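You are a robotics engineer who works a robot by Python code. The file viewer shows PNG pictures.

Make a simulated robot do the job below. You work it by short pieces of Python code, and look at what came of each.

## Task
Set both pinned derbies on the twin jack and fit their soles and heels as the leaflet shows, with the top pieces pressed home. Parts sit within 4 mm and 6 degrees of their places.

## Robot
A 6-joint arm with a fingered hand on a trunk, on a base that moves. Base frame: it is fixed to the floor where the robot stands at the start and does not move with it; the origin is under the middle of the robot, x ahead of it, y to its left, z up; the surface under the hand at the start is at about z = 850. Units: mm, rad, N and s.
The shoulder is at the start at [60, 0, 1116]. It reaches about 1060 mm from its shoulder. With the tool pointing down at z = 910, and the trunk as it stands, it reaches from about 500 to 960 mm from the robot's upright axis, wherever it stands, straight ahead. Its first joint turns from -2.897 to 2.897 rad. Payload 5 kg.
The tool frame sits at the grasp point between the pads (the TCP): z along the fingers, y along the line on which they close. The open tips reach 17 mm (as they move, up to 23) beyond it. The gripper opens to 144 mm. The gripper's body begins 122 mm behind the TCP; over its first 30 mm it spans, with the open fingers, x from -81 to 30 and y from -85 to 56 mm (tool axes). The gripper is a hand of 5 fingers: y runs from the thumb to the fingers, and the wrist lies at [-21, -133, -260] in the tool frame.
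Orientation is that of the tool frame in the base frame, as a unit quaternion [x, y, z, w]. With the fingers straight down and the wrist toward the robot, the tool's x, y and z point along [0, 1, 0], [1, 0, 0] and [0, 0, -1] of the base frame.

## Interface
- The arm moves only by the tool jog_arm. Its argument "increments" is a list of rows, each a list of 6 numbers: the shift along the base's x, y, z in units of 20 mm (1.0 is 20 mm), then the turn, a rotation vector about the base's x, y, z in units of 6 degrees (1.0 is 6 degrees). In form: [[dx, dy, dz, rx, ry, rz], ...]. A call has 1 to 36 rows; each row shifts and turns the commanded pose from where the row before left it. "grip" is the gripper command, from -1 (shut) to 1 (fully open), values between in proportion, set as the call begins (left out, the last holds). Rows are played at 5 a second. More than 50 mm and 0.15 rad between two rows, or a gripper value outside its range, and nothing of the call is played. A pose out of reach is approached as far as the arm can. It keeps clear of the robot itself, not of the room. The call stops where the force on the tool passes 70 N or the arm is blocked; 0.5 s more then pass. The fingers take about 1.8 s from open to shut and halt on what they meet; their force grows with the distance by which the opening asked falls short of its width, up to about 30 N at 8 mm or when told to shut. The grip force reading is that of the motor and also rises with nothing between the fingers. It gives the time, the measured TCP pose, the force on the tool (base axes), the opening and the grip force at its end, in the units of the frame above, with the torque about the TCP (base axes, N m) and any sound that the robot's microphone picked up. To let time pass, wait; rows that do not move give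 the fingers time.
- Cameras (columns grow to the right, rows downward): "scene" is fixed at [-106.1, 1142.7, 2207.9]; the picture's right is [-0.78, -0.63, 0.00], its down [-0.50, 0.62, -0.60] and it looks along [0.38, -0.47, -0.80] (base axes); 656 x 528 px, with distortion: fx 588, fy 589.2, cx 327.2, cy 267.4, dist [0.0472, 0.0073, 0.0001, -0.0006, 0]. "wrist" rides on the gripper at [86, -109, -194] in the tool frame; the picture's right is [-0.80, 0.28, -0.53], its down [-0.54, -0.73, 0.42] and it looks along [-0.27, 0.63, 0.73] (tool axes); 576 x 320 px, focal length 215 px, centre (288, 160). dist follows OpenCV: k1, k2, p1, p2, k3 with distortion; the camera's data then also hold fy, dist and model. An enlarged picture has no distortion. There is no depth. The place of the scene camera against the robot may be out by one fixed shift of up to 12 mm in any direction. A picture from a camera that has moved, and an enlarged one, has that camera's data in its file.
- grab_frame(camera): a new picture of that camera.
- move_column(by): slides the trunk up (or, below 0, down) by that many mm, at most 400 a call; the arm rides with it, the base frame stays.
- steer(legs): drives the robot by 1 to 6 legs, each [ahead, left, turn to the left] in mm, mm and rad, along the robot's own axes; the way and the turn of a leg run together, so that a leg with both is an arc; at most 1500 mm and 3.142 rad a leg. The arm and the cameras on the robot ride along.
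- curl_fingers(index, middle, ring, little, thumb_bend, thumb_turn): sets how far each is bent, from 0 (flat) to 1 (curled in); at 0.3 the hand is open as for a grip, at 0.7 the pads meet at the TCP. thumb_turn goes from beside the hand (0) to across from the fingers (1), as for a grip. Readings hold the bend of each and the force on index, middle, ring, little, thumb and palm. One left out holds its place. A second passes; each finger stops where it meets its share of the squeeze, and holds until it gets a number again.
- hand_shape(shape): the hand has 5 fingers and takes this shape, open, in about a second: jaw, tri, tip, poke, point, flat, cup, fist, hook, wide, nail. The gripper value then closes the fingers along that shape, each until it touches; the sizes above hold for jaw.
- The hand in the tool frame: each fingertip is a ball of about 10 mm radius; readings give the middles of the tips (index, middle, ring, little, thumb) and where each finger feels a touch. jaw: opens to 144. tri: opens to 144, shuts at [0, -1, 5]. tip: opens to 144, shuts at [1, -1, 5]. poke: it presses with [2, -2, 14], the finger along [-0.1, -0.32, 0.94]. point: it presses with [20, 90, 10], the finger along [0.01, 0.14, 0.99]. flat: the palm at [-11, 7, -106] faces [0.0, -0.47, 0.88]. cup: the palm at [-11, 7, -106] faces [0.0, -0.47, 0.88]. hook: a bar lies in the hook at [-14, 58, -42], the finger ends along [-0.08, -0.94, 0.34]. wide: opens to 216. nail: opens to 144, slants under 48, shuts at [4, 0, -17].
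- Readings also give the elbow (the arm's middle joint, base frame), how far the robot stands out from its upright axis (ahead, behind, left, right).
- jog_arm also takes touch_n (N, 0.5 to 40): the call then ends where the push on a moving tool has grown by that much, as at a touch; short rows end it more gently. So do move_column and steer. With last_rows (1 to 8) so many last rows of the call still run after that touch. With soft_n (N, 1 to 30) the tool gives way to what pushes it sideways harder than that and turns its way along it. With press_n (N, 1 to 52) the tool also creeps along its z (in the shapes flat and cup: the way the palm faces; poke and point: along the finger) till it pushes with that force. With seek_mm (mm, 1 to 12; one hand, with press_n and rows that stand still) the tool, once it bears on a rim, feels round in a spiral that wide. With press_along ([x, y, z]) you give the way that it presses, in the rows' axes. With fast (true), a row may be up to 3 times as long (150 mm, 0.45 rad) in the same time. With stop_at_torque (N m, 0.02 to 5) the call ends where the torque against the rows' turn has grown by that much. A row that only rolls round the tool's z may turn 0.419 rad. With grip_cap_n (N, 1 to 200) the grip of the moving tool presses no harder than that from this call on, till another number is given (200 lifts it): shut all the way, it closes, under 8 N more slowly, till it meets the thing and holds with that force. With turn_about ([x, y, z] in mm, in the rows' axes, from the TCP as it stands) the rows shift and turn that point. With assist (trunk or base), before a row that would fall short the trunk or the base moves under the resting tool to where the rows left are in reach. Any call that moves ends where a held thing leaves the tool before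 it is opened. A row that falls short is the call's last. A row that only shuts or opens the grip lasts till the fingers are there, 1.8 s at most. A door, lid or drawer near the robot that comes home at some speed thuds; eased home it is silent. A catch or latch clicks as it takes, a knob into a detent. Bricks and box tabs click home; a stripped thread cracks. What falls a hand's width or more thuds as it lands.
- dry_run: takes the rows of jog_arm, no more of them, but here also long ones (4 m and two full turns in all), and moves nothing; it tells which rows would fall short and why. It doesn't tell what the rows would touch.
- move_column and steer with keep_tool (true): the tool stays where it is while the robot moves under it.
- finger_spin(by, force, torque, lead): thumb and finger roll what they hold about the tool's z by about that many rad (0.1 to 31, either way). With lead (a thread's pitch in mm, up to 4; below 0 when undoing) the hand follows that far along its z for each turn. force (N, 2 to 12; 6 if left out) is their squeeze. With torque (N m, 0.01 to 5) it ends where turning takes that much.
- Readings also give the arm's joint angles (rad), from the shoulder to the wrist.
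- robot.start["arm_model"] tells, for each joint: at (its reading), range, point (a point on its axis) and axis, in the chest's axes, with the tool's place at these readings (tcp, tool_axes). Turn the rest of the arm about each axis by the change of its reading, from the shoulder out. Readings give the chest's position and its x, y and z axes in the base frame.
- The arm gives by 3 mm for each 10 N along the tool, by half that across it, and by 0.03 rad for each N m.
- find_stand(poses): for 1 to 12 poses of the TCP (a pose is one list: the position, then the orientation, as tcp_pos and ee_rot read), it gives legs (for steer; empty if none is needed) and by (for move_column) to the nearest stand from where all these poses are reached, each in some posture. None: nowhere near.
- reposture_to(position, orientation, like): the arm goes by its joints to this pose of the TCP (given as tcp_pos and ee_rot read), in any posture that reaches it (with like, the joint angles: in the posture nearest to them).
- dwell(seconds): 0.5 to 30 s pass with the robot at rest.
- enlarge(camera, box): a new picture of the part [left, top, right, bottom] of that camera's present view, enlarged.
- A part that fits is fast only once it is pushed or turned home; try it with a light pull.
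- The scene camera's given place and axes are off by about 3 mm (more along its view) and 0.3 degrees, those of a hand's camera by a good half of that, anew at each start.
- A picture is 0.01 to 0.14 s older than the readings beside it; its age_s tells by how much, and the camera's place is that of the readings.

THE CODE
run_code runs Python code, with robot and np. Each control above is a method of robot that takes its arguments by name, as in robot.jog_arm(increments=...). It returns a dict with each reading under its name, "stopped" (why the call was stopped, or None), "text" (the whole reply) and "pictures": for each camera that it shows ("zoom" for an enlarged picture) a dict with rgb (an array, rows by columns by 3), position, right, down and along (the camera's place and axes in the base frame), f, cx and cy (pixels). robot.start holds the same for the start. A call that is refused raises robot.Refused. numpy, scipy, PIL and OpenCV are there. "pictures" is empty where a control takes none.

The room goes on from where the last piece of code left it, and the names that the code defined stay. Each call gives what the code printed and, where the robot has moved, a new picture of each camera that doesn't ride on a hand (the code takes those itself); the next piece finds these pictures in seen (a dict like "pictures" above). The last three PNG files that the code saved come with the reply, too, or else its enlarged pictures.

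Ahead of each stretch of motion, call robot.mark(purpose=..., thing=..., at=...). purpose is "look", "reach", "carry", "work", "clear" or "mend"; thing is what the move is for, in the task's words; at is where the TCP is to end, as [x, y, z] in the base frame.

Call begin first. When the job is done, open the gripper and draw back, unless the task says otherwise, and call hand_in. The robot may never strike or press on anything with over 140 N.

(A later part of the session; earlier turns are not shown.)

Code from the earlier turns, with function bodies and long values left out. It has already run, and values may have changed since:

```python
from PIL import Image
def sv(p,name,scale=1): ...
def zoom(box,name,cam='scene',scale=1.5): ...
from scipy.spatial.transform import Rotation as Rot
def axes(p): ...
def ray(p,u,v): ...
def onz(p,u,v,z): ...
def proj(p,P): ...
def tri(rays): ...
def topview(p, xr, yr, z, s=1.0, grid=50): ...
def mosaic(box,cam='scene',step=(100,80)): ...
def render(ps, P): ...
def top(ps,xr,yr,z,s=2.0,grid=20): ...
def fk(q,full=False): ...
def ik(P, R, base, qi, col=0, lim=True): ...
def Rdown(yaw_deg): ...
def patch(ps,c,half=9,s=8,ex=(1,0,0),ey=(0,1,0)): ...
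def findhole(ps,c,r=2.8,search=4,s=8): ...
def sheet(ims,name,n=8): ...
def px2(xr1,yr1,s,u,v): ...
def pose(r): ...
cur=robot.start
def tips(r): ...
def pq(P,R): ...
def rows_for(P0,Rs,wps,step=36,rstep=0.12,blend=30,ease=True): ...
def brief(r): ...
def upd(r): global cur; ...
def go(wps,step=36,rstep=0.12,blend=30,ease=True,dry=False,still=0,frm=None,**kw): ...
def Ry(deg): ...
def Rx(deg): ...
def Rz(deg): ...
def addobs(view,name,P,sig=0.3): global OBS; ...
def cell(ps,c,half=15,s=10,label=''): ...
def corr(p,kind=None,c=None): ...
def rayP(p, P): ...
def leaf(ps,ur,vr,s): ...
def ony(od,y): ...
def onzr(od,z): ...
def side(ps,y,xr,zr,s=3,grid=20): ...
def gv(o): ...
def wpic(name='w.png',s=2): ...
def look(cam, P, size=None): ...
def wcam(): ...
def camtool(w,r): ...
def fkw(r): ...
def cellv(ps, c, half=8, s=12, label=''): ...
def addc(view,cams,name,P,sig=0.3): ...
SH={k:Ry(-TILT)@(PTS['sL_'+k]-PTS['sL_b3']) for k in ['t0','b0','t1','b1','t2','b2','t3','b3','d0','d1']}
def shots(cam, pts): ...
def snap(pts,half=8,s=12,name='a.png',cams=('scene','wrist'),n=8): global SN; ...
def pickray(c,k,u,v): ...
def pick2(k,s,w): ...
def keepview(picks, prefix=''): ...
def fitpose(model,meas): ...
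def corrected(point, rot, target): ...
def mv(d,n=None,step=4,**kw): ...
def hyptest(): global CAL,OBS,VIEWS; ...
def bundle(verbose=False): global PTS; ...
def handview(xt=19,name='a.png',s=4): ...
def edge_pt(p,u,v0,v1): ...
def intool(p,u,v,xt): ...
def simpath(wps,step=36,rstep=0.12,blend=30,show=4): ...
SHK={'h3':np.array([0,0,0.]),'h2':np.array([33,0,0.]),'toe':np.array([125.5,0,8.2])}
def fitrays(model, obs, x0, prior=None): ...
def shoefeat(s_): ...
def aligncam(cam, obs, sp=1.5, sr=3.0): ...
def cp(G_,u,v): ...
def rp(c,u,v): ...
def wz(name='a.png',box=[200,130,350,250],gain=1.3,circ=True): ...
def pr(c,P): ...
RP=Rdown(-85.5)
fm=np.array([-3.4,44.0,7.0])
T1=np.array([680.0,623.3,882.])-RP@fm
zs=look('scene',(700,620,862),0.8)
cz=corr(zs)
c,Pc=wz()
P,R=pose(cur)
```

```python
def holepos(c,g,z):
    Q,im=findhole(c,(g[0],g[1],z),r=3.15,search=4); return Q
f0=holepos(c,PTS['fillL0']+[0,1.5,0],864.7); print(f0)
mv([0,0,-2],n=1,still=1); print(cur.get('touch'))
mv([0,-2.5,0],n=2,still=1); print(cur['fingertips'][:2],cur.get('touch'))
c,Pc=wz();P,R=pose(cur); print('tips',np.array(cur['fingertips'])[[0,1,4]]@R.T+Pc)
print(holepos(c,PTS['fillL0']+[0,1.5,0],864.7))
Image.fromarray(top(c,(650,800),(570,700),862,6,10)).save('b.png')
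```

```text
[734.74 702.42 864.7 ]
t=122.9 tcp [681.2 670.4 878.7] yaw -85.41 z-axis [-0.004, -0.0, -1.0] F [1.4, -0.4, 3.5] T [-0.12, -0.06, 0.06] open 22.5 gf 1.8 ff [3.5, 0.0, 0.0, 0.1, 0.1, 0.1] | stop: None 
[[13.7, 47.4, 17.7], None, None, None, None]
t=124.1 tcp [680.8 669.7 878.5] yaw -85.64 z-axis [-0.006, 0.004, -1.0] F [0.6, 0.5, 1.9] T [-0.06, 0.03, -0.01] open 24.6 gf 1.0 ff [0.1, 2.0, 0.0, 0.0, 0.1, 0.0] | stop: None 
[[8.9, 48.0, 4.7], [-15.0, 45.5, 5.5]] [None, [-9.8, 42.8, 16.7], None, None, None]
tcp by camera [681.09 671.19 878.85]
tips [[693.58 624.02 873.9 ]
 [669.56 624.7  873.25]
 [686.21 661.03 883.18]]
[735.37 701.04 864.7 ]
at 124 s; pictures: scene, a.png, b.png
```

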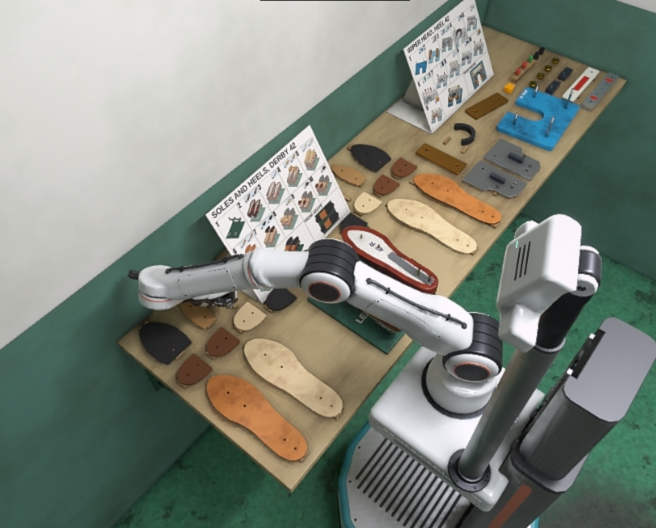

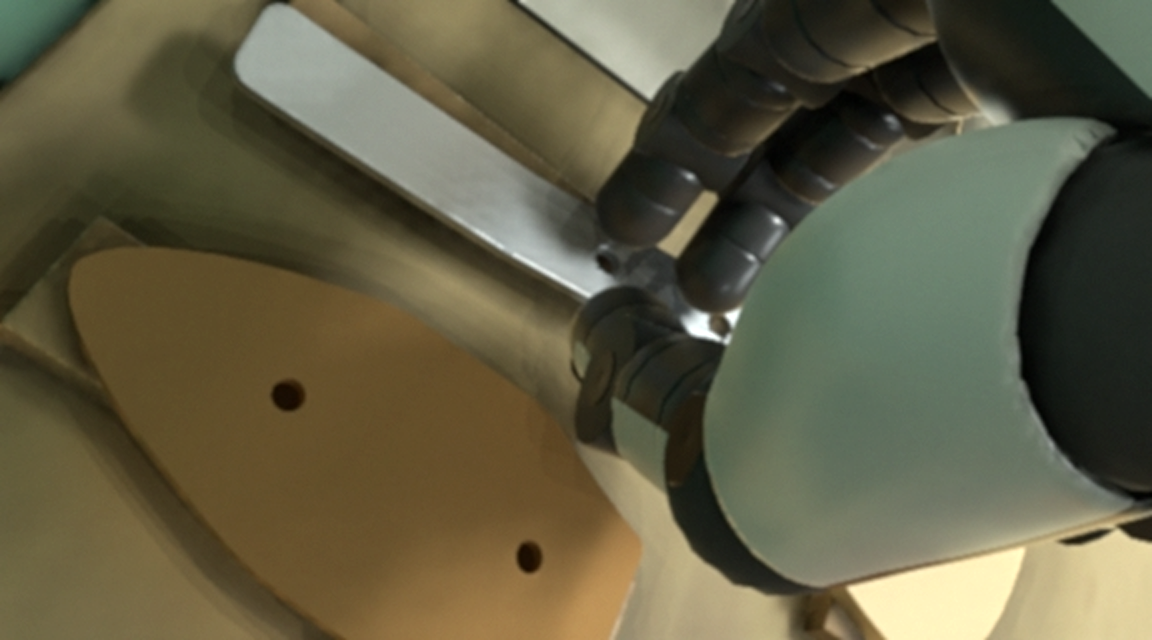

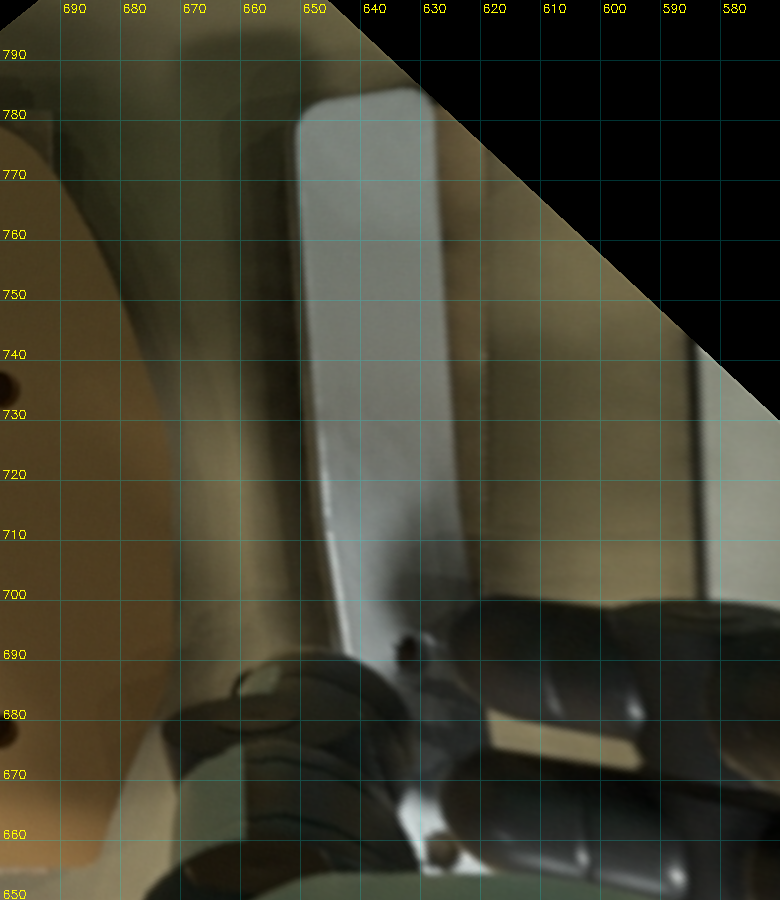

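```python
upd(robot.curl_fingers(thumb_bend=0.82)); print(cur['fingertips'],cur.get('touch'))
P,R=pose(cur); ball=np.array([-15.3,45.8,5.5]); B=P+R@ball
Rn=Rz(3)@Rot.from_rotvec(R[:,0]*np.radians(-23)).as_matrix()@R; print(Rn[:,2])
wps=[]
for f in np.linspace(0,1,9)[1:]:
    Ri=Rot.from_rotvec(Rot.from_matrix(Rn@R.T).as_rotvec()*f).as_matrix()@R; wps.append((B+[0,0.5*f,-1.2*f]-Ri@ball,Ri))
simpath(wps,step=30,rstep=0.05,blend=0.1)
go(wps,step=30,rstep=0.05,blend=0.1,ease=False,still=2,press_n=3.5,press_along=[0,0,-1]); print(cur['fingertips'],cur.get('touch'))
c,Pc=wz();P,R=pose(cur); print('tips',np.array(cur['fingertips'])[[0,1,4]]@R.T+Pc)
print(holepos(c,PTS['fillL0']+[0,1.5,0],864.7))
Image.fromarray(top(c,(650,800),(570,700),862,6,10)).save('b.png')
```

```text
t=125.4 tcp [681.  670.1 878.1] yaw -85.53 z-axis [-0.006, 0.002, -1.0] F [0.4, -0.2, 2.5] T [-0.1, 0.0, 0.01] open 15.9 gf 1.5 ff [1.6, 0.6, 0.1, 0.0, 0.0, 0.1] | stop: None 
[[8.2, 46.2, 6.0], [-15.1, 43.1, 5.3], [-35.5, -10.3, -78.0], [-50.8, -10.8, -87.0], [7.0, 20.3, -10.8]] [[8.0, 45.5, 14.9], [-20.9, 39.1, 16.2], None, None, None]
[ 0.05 -0.39 -0.92]
0 [680.85 670.26 877.02] [-0.49  0.93  0.    1.13 -1.13  1.7   1.67] 0.0
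4 [679.7  670.83 868.3 ] [-0.56  1.03  0.    1.05 -1.33  1.85  1.65] 0.0
8 [678.72 669.9  859.63] [-0.61  1.15  0.    0.96 -1.53  2.02  1.59] 0.0
9 [678.61 669.7  858.56] [-0.61  1.16  0.    0.95 -1.56  2.04  1.58] 0.0
max joint step 0.05362138349365697
t=128.5 tcp [678.1 669.8 861.4] yaw -81.98 z-axis [0.048, -0.38, -0.924] F [-1.0, 0.6, 1.1] T [-0.06, 0.01, -0.05] open 15.8 gf 1.0 ff [0.0, 2.1, 0.1, 0.0, 0.1, 0.0] | stop: None 
[[9.1, 46.1, 4.2], [-8.8, 46.3, 8.9], [-35.5, -10.3, -78.0], [-50.8, -10.8, -87.0], [7.0, 20.3, -10.8]] [None, [-5.5, 44.9, 13.9], None, None, None]
tcp by camera [678.09 669.89 861.95]
tips [[693.24 627.38 875.69]
 [675.77 622.95 871.52]
 [687.12 656.39 879.67]]
[734.12 699.17 864.7 ]
at 128 s; pictures: scene, a.png, b.png
```

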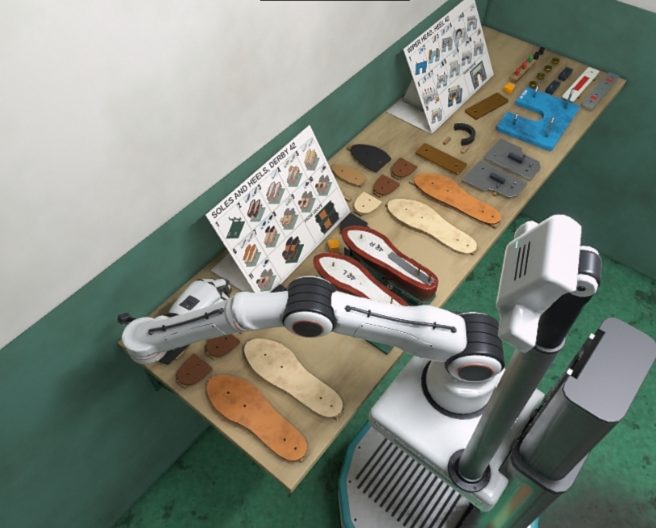

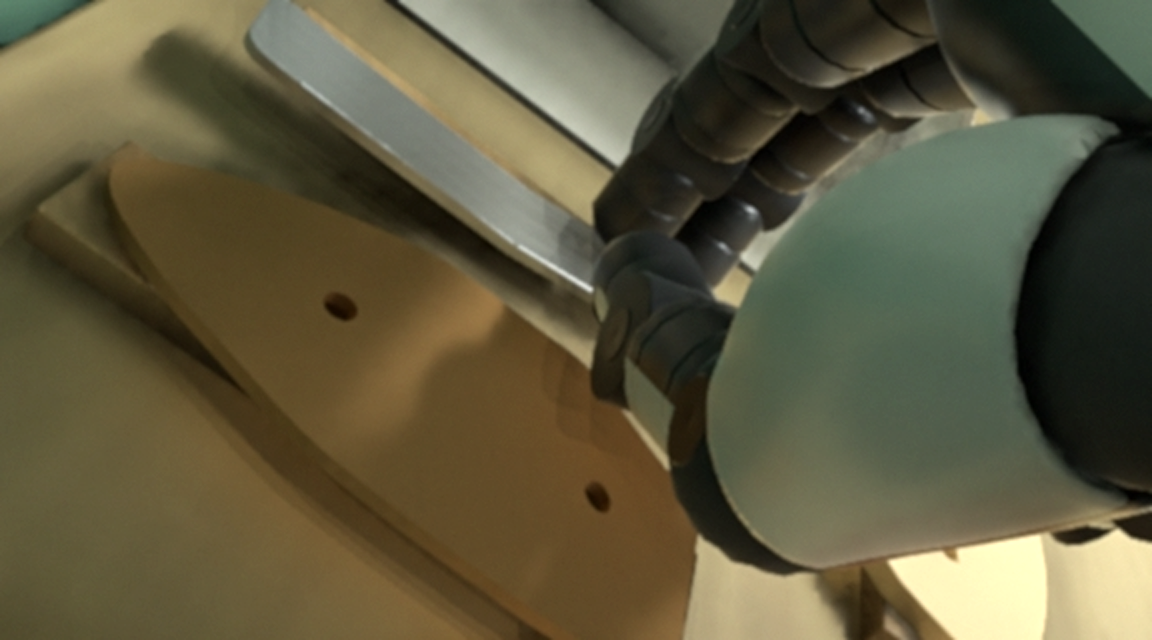

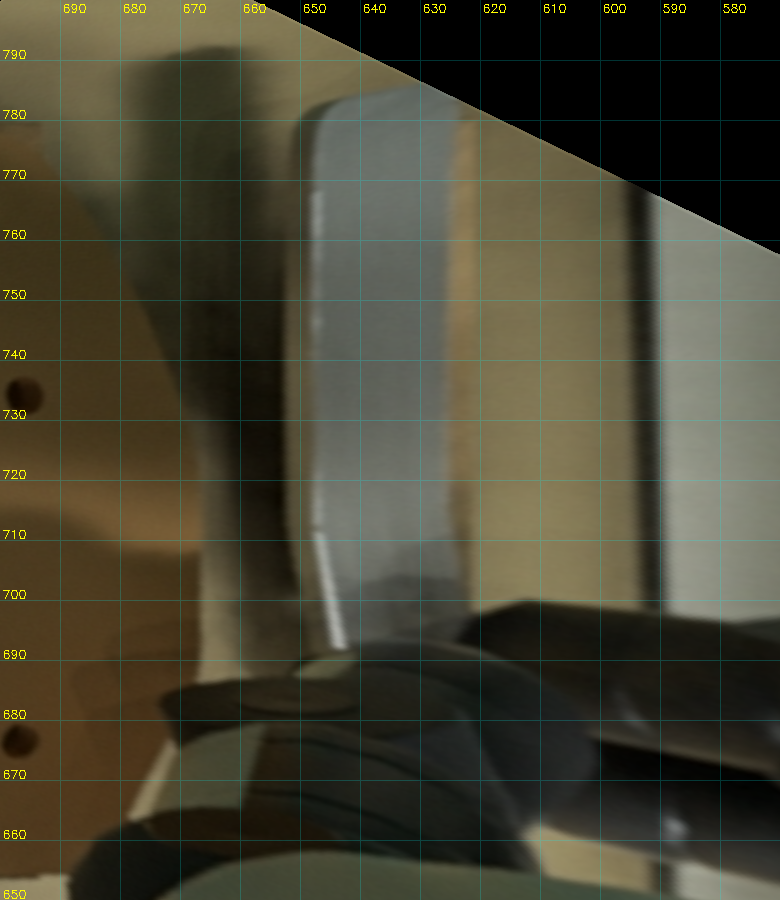

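```python
def rock(rotvec_deg,ball,n=4,shift=(0,0,0),**kw):
    P,R=pose(cur); B=P+R@np.array(ball); wps=[]
    for f in np.linspace(0,1,n+1)[1:]:
        Ri=Rot.from_rotvec(np.array(rotvec_deg)*f,degrees=True).as_matrix()@R; wps.append((B+np.array(shift)*f-Ri@np.array(ball),Ri))
    rows=[];Pp,Rp=P,R
    for Pi,Ri in wps:
        rows.append([float(x) for x in np.r_[(Pi-Pp)/20,Rot.from_matrix(Ri@Rp.T).as_rotvec()/np.radians(6)]]);Pp,Rp=Pi,Ri
    st=kw.pop('still',0)
    return upd(robot.jog_arm(increments=rows+[[0]*6]*st,**kw))
rock([0,11,0],[-8.8,46.3,8.9],n=5,still=3,press_n=4.5,press_along=[0,0,-1]); print(cur['fingertips'],cur.get('touch'),cur['stands out'])
c,Pc=wz();P,R=pose(cur); print('tips',np.array(cur['fingertips'])[[0,1,4]]@R.T+Pc)
print(holepos(c,PTS['fillL0'],864.7))
Image.fromarray(top(c,(650,800),(570,700),862,6,10)).save('b.png')
```

```text
t=130.2 tcp [677.6 668.4 861. ] yaw -77.69 z-axis [-0.127, -0.386, -0.914] F [0.2, 1.6, 4.1] T [-0.17, -0.02, 0.0] open 15.4 gf 3.0 ff [0.0, 5.3, 0.0, 0.0, 0.0, 0.0] | stop: None 
[[9.1, 46.1, 4.2], [-8.4, 48.0, 10.5], [-35.5, -10.3, -78.0], [-50.8, -10.8, -87.0], [7.0, 20.3, -10.8]] [None, [-2.8, 46.0, 15.7], None, None, None] [801.0, 319.0, 463.0, 319.0]
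tcp by camera [677.83 671.44 860.  ]
tips [[695.31 629.01 870.93]
 [677.88 622.45 869.23]
 [690.04 658.05 875.79]]
[735.62 702.04 864.7 ]
at 130 s; pictures: scene, a.png, b.png
```

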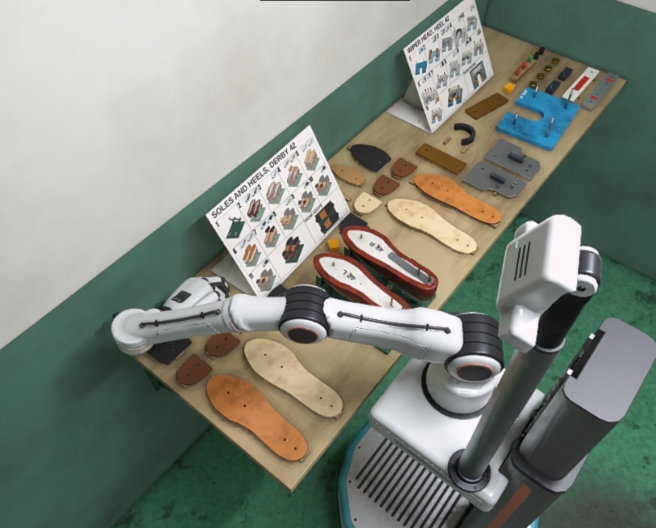

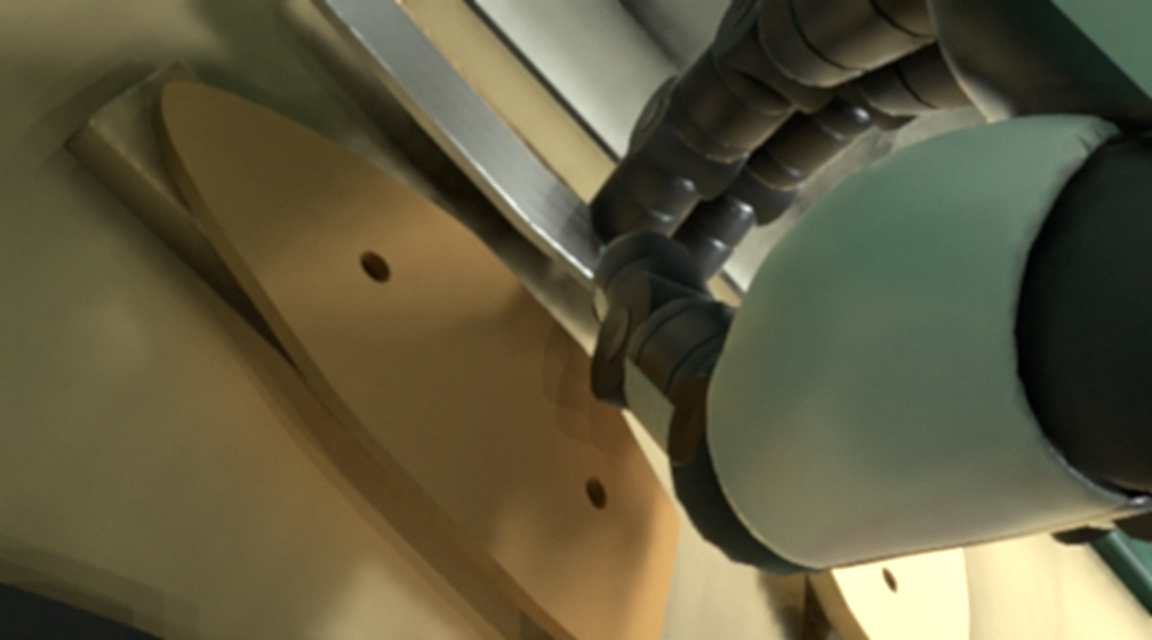

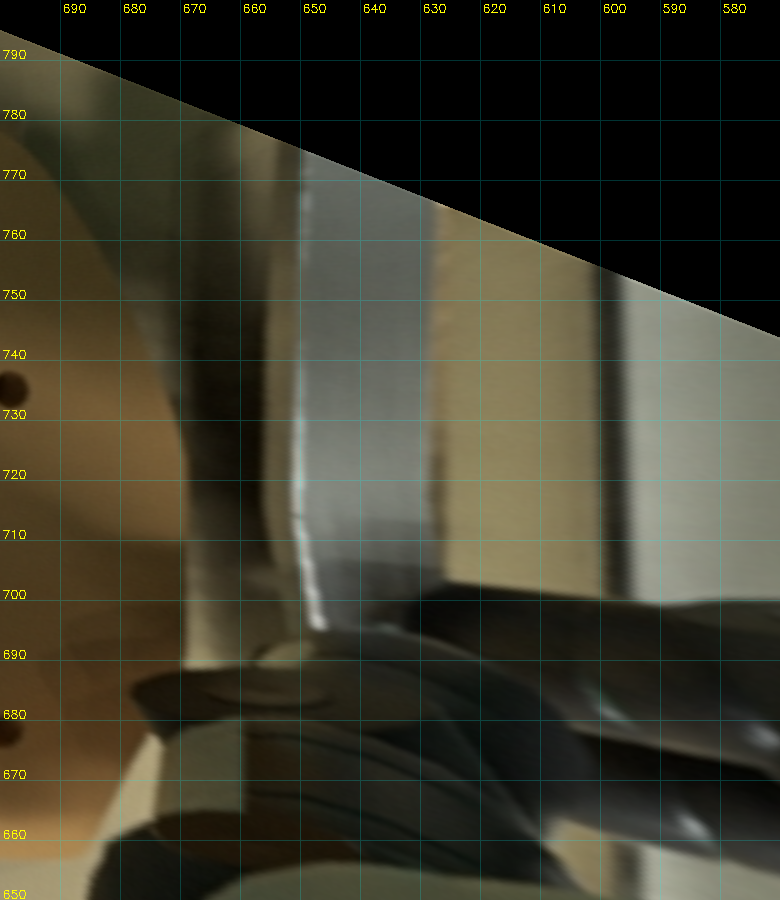

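```python
rock([0,4,0],[-8.4,48,10.5],n=2,still=2,press_n=5,press_along=[0,0,-1]); print(cur['fingertips'][:2],cur.get('touch'),cur['stands out'])
rock([0,0,-6],[-8.4,48,10.5],n=5,shift=(0,-3,0),still=1,press_n=5,press_along=[0,0,-1]); print(cur['fingertips'][:2],cur.get('touch'),cur['stands out'])
c,Pc=wz(box=[190,100,350,250]);P,R=pose(cur); print('tips',np.array(cur['fingertips'])[[0,1,4]]@R.T+Pc)
print(holepos(c,PTS['fillL0'],864.7))
Image.fromarray(top(c,(650,800),(570,700),862,6,10)).save('b.png')
```

```text
t=131.6 tcp [678.  668.1 861.4] yaw -76.33 z-axis [-0.184, -0.39, -0.902] F [0.9, 0.1, 5.5] T [-0.3, -0.08, 0.02] open 15.5 gf 3.8 ff [7.9, 0.0, 0.0, 0.0, 0.0, 0.0] | stop: None 
[[7.9, 44.9, 5.9], [-8.6, 49.3, 9.6]] [[8.6, 44.9, 12.1], None, None, None, None] [811.0, 319.0, 464.0, 319.0]
t=132.8 tcp [680.5 666.8 859.3] yaw -80.65 z-axis [-0.207, -0.374, -0.904] F [1.2, 2.4, 7.2] T [-0.39, -0.08, 0.13] open 14.7 gf 4.6 ff [9.3, 0.1, 0.1, 0.0, 0.0, 0.1] | stop: None 
[[7.9, 44.9, 5.9], [-8.6, 49.3, 9.6]] [[9.4, 44.9, 12.7], None, None, None, None] [828.0, 319.0, 463.0, 319.0]
tcp by camera [680.5  667.6  860.98]
tips [[693.76 624.37 869.27]
 [677.72 617.83 871.56]
 [692.6  653.31 876.05]]
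[734.24 700.79 864.7 ]
at 133 s; pictures: scene, a.png, b.png
```

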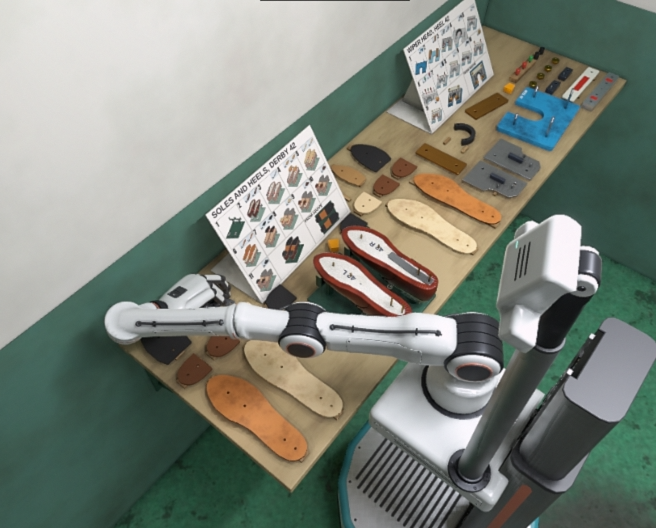

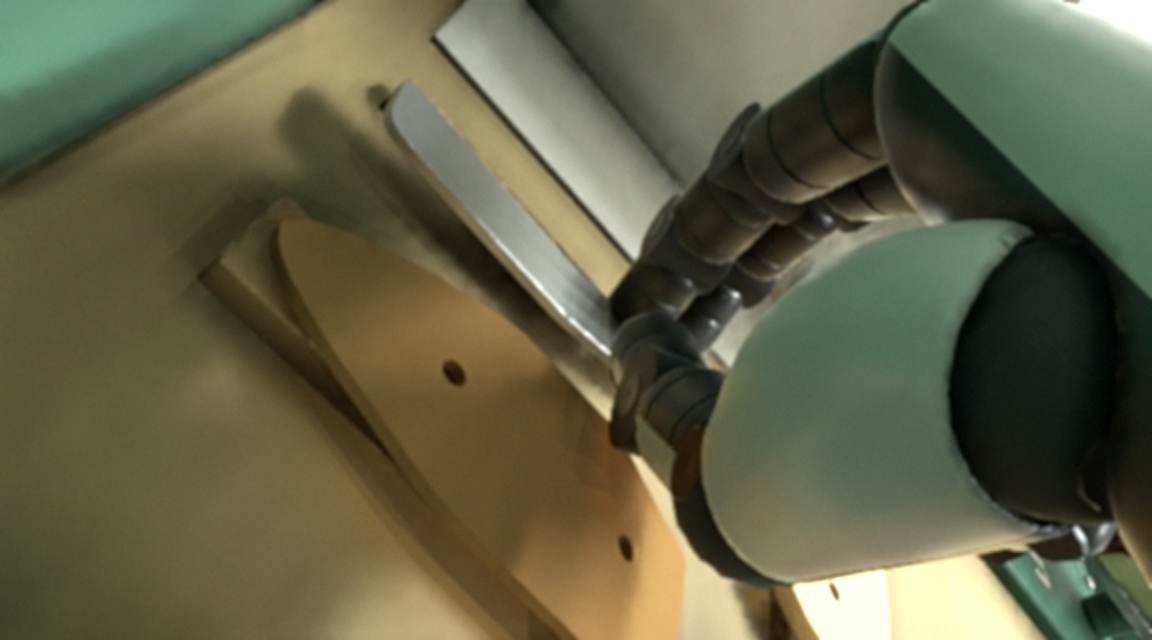

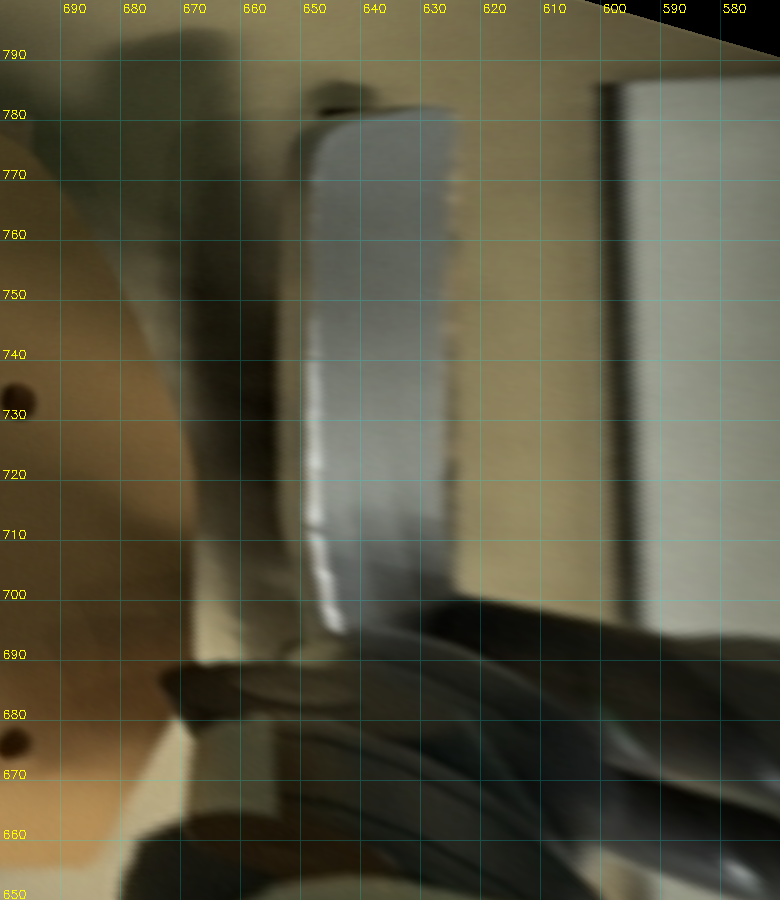

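```python
zs=look('scene',(700,620,862),0.8); cz=corr(zs); sv(zs,'a.png',1.5); Image.fromarray(top(cz,(630,800),(590,690),862,6,10)).save('c.png')
```

```text
at 133 s; pictures: a.png, c.png
```

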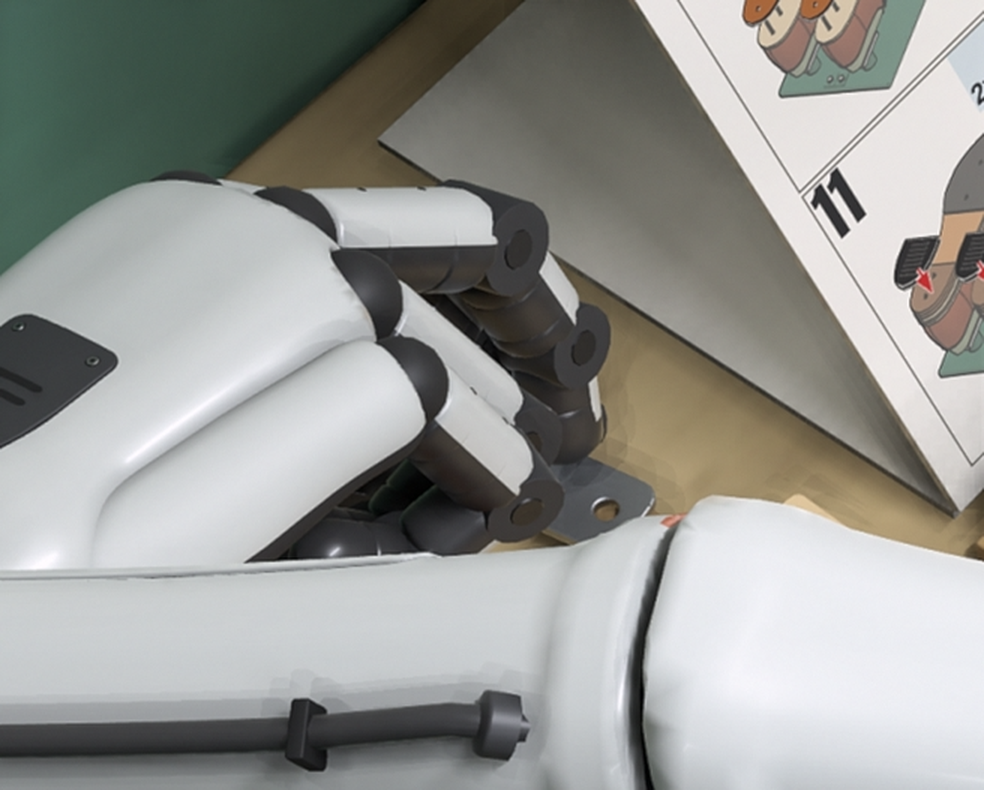

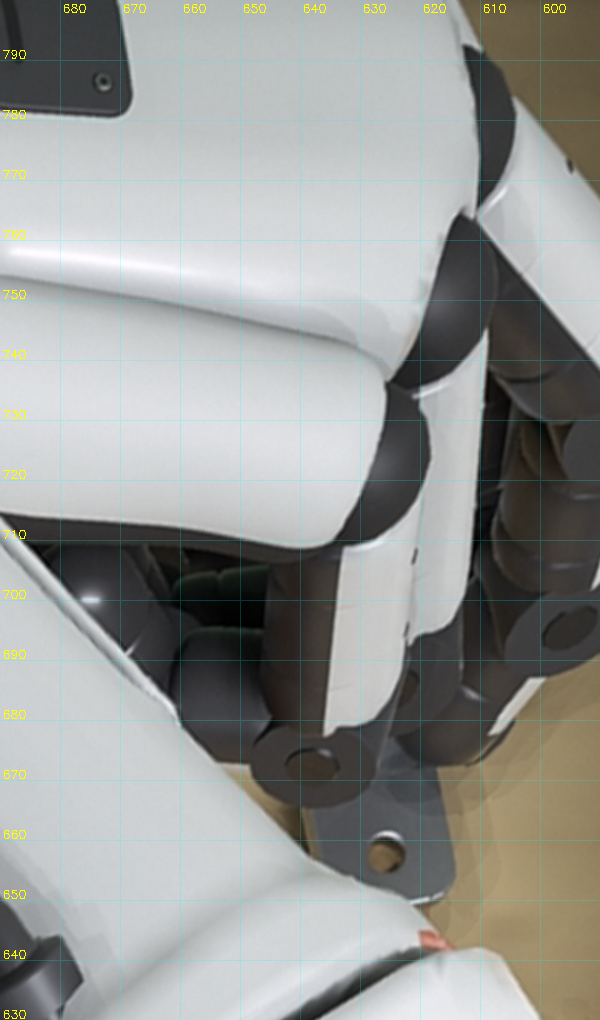

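```python
def shk():
    zs=look('scene',(690,620,862),0.8); cz=corr(zs); Image.fromarray(top(cz,(640,690),(595,650),862,14,10)).save('c.png')
    c,Pc=wz(box=[190,100,350,250]);P,R=pose(cur); print('tips',np.array(cur['fingertips'])[[0,1,4]]@R.T+Pc)
    print(holepos(c,PTS['fillL0'],864.7))
    Image.fromarray(top(c,(650,800),(570,700),862,6,10)).save('b.png')
mv([0,-4.5,0],n=5,still=1,press_n=3.5,press_along=[0,0,-1]); print(cur['fingertips'][:2],cur.get('touch'),cur['stands out'])
shk()
```

```text
t=134.3 tcp [679.8 662.2 861.3] yaw -81.06 z-axis [-0.217, -0.371, -0.903] F [0.5, 0.8, 4.1] T [-0.12, 0.0, 0.01] open 14.0 gf 2.7 ff [4.6, 0.0, 0.1, 0.0, 0.0, 0.0] | stop: None 
[[9.3, 44.4, 5.9], [-8.6, 49.3, 9.6]] [[8.9, 42.8, 10.7], None, None, None, None] [829.0, 319.0, 459.0, 319.0]
tcp by camera [680.17 663.19 861.47]
tips [[694.34 620.38 869.13]
 [676.98 613.44 872.05]
 [692.23 648.78 876.46]]
[735.49 701.17 864.7 ]
at 134 s; pictures: scene, c.png, a.png, b.png
```

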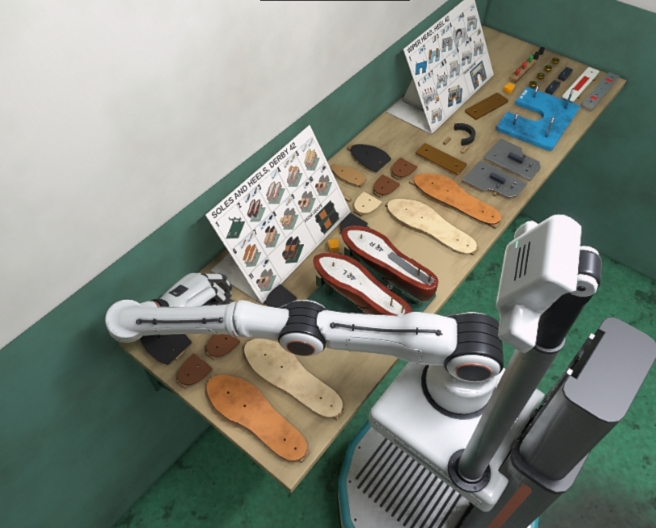

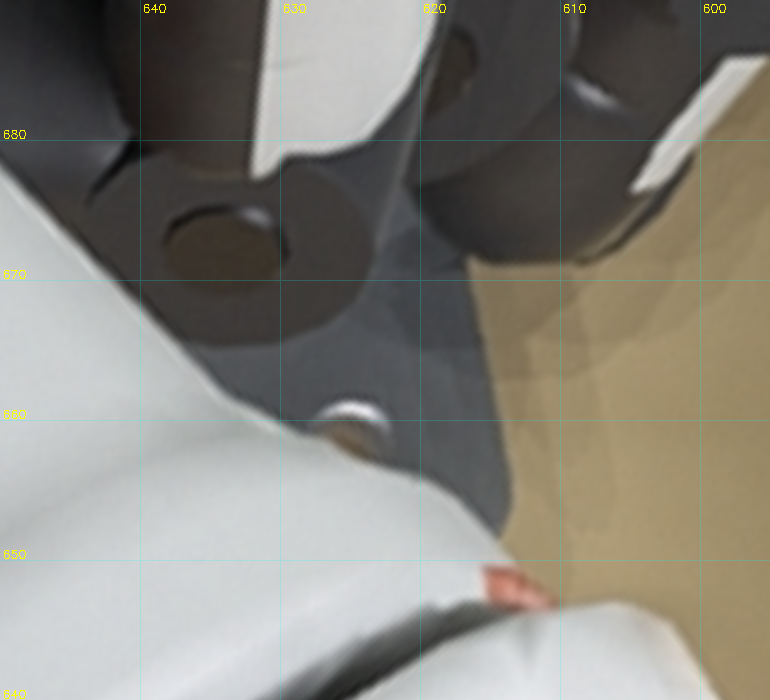

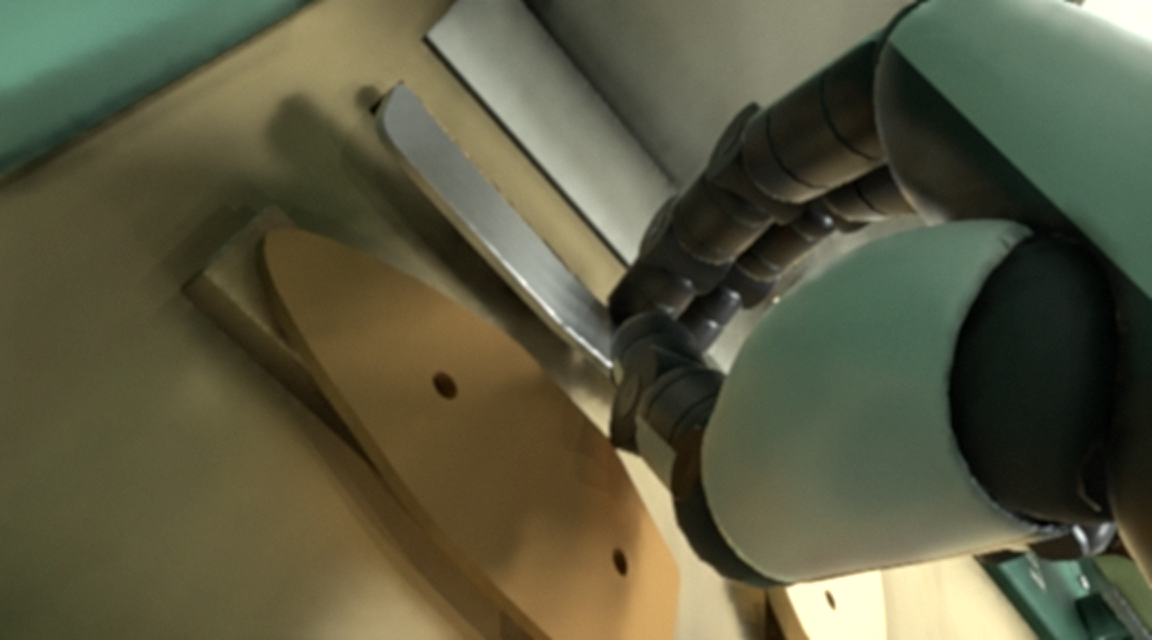

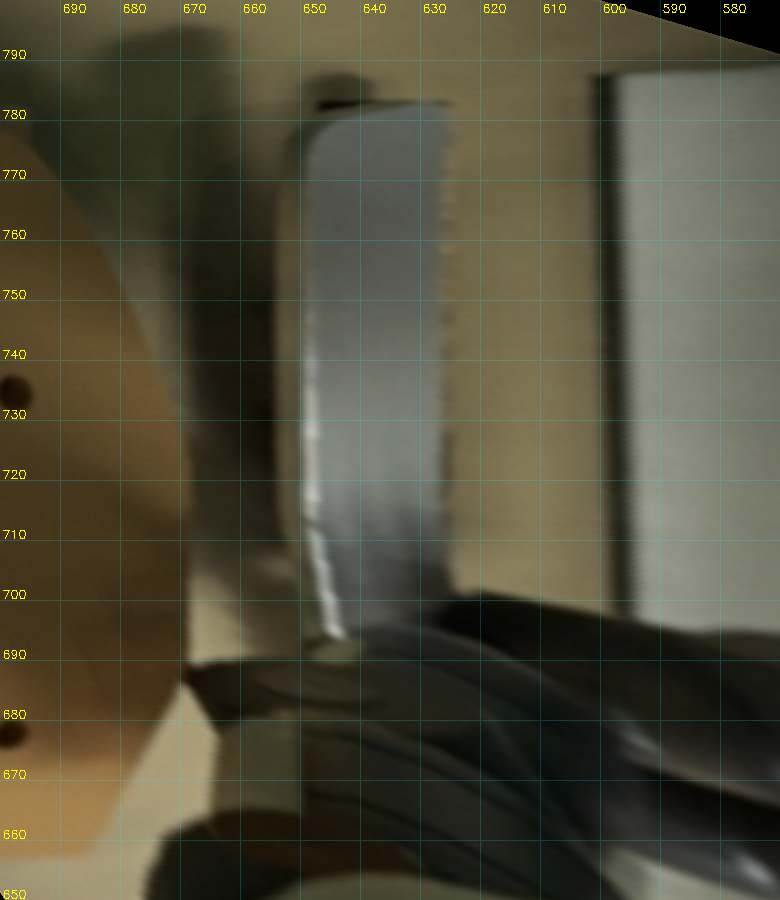

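```python
import inspect
s=robot.grab_frame(camera='scene')['pictures']['scene']; sv(s,'s.png',2)
w=wpic('w.png',2)
z=look('scene',(700,630,860),1.3); sv(z,'z.png',1.5)
```

```text
at 134 s; pictures: s.png, w.png, z.png
```

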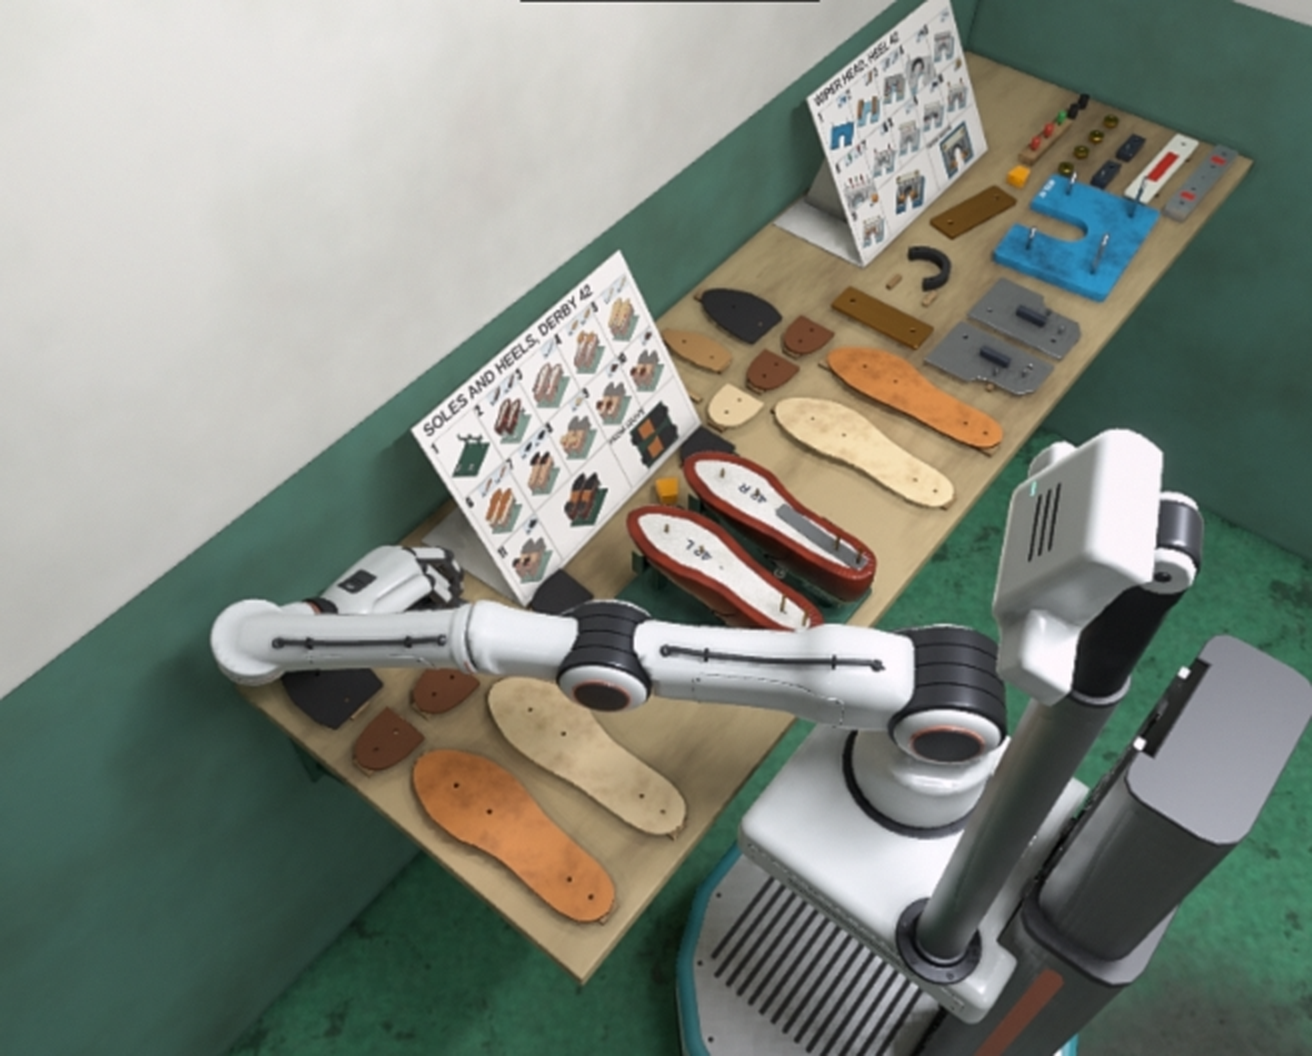

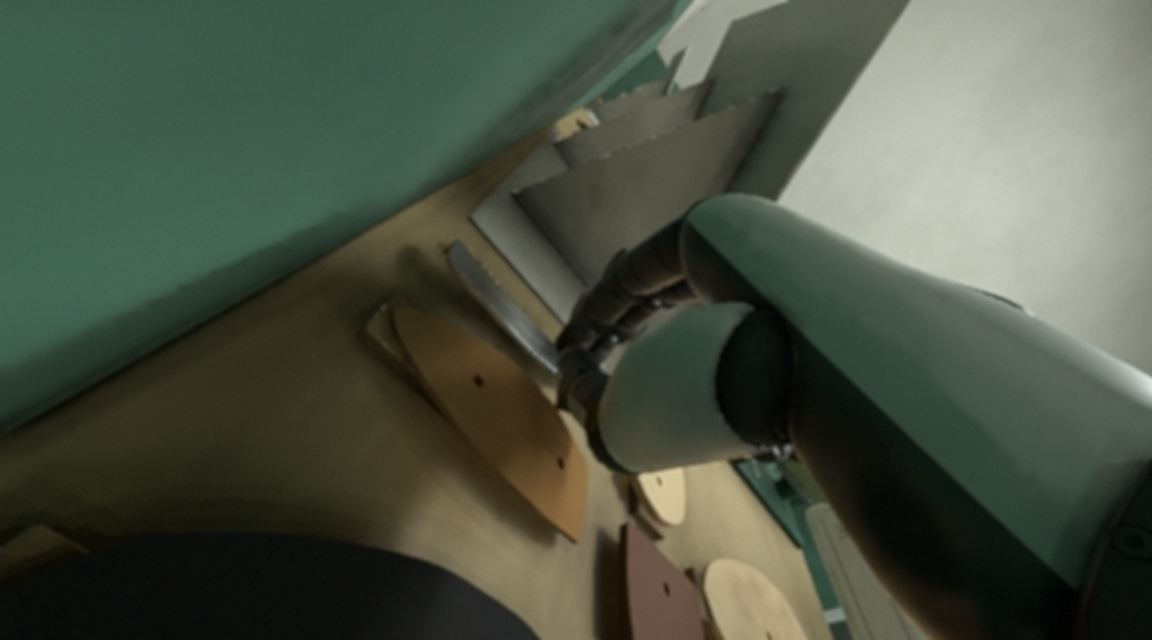

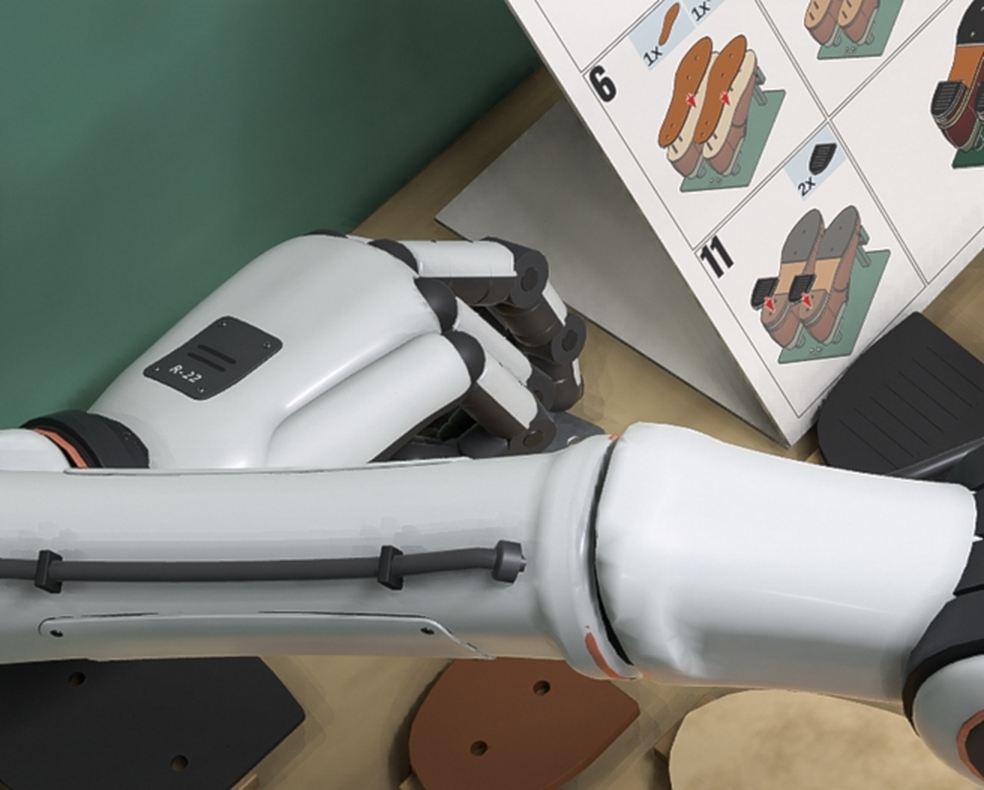

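```python
c,Pc=wz('a.png',[200,105,330,215],gain=1.8)
P,R=pose(cur)
for n,t in zip('imrlt',cur['fingertips']): print(n,P+R@np.array(t))
print(R)
print(SH if 'SH' in globals() else None); print(SHK)
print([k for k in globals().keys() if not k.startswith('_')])
```

```text
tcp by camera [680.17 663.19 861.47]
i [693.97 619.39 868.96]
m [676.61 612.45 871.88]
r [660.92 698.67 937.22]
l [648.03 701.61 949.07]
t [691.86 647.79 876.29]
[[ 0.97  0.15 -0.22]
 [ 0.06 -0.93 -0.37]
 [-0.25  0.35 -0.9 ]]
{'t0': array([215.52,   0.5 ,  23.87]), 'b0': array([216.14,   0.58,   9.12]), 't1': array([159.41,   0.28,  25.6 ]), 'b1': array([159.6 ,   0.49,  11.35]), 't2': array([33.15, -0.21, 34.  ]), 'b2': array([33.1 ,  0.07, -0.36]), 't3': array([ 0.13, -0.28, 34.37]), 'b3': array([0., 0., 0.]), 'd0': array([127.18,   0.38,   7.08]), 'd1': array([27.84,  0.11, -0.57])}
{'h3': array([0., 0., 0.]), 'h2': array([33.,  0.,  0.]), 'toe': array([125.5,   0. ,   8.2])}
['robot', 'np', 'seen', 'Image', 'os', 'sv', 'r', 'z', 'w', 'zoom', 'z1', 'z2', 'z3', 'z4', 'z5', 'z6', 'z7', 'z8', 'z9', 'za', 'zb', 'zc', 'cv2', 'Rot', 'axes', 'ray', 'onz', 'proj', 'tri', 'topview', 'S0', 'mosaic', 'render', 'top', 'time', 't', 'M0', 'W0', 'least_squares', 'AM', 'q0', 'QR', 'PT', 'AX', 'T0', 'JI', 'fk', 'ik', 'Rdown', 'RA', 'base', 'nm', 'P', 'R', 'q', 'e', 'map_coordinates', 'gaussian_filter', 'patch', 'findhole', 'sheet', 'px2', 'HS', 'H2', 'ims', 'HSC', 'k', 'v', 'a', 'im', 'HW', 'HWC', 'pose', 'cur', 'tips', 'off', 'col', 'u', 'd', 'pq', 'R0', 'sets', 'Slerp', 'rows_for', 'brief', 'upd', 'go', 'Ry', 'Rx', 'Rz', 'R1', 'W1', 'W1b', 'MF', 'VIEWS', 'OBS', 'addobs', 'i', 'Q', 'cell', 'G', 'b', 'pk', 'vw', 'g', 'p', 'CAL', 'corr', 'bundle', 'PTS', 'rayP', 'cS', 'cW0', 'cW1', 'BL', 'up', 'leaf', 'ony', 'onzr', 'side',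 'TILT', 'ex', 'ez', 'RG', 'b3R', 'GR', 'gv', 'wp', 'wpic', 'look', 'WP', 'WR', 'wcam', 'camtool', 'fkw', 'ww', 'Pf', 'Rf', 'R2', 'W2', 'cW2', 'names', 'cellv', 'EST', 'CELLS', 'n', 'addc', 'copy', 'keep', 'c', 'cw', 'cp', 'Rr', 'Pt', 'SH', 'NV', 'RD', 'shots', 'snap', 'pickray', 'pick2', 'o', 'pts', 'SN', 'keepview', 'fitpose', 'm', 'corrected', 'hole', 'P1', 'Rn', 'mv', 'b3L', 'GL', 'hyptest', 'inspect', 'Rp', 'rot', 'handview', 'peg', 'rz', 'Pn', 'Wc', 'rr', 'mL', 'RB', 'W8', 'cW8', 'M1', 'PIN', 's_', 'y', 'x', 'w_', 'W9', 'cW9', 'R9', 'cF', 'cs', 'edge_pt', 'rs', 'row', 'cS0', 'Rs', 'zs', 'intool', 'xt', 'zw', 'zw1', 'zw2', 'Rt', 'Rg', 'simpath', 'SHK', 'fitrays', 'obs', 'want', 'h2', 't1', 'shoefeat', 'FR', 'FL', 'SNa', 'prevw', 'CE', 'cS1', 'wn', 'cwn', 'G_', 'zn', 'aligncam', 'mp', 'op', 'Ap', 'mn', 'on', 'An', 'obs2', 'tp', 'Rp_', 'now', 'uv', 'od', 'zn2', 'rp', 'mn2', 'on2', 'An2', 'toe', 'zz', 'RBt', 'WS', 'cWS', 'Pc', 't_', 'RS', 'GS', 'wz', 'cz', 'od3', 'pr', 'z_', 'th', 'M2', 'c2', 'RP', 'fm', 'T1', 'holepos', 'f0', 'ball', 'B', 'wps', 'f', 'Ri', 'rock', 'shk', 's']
at 134 s; pictures: a.png
```

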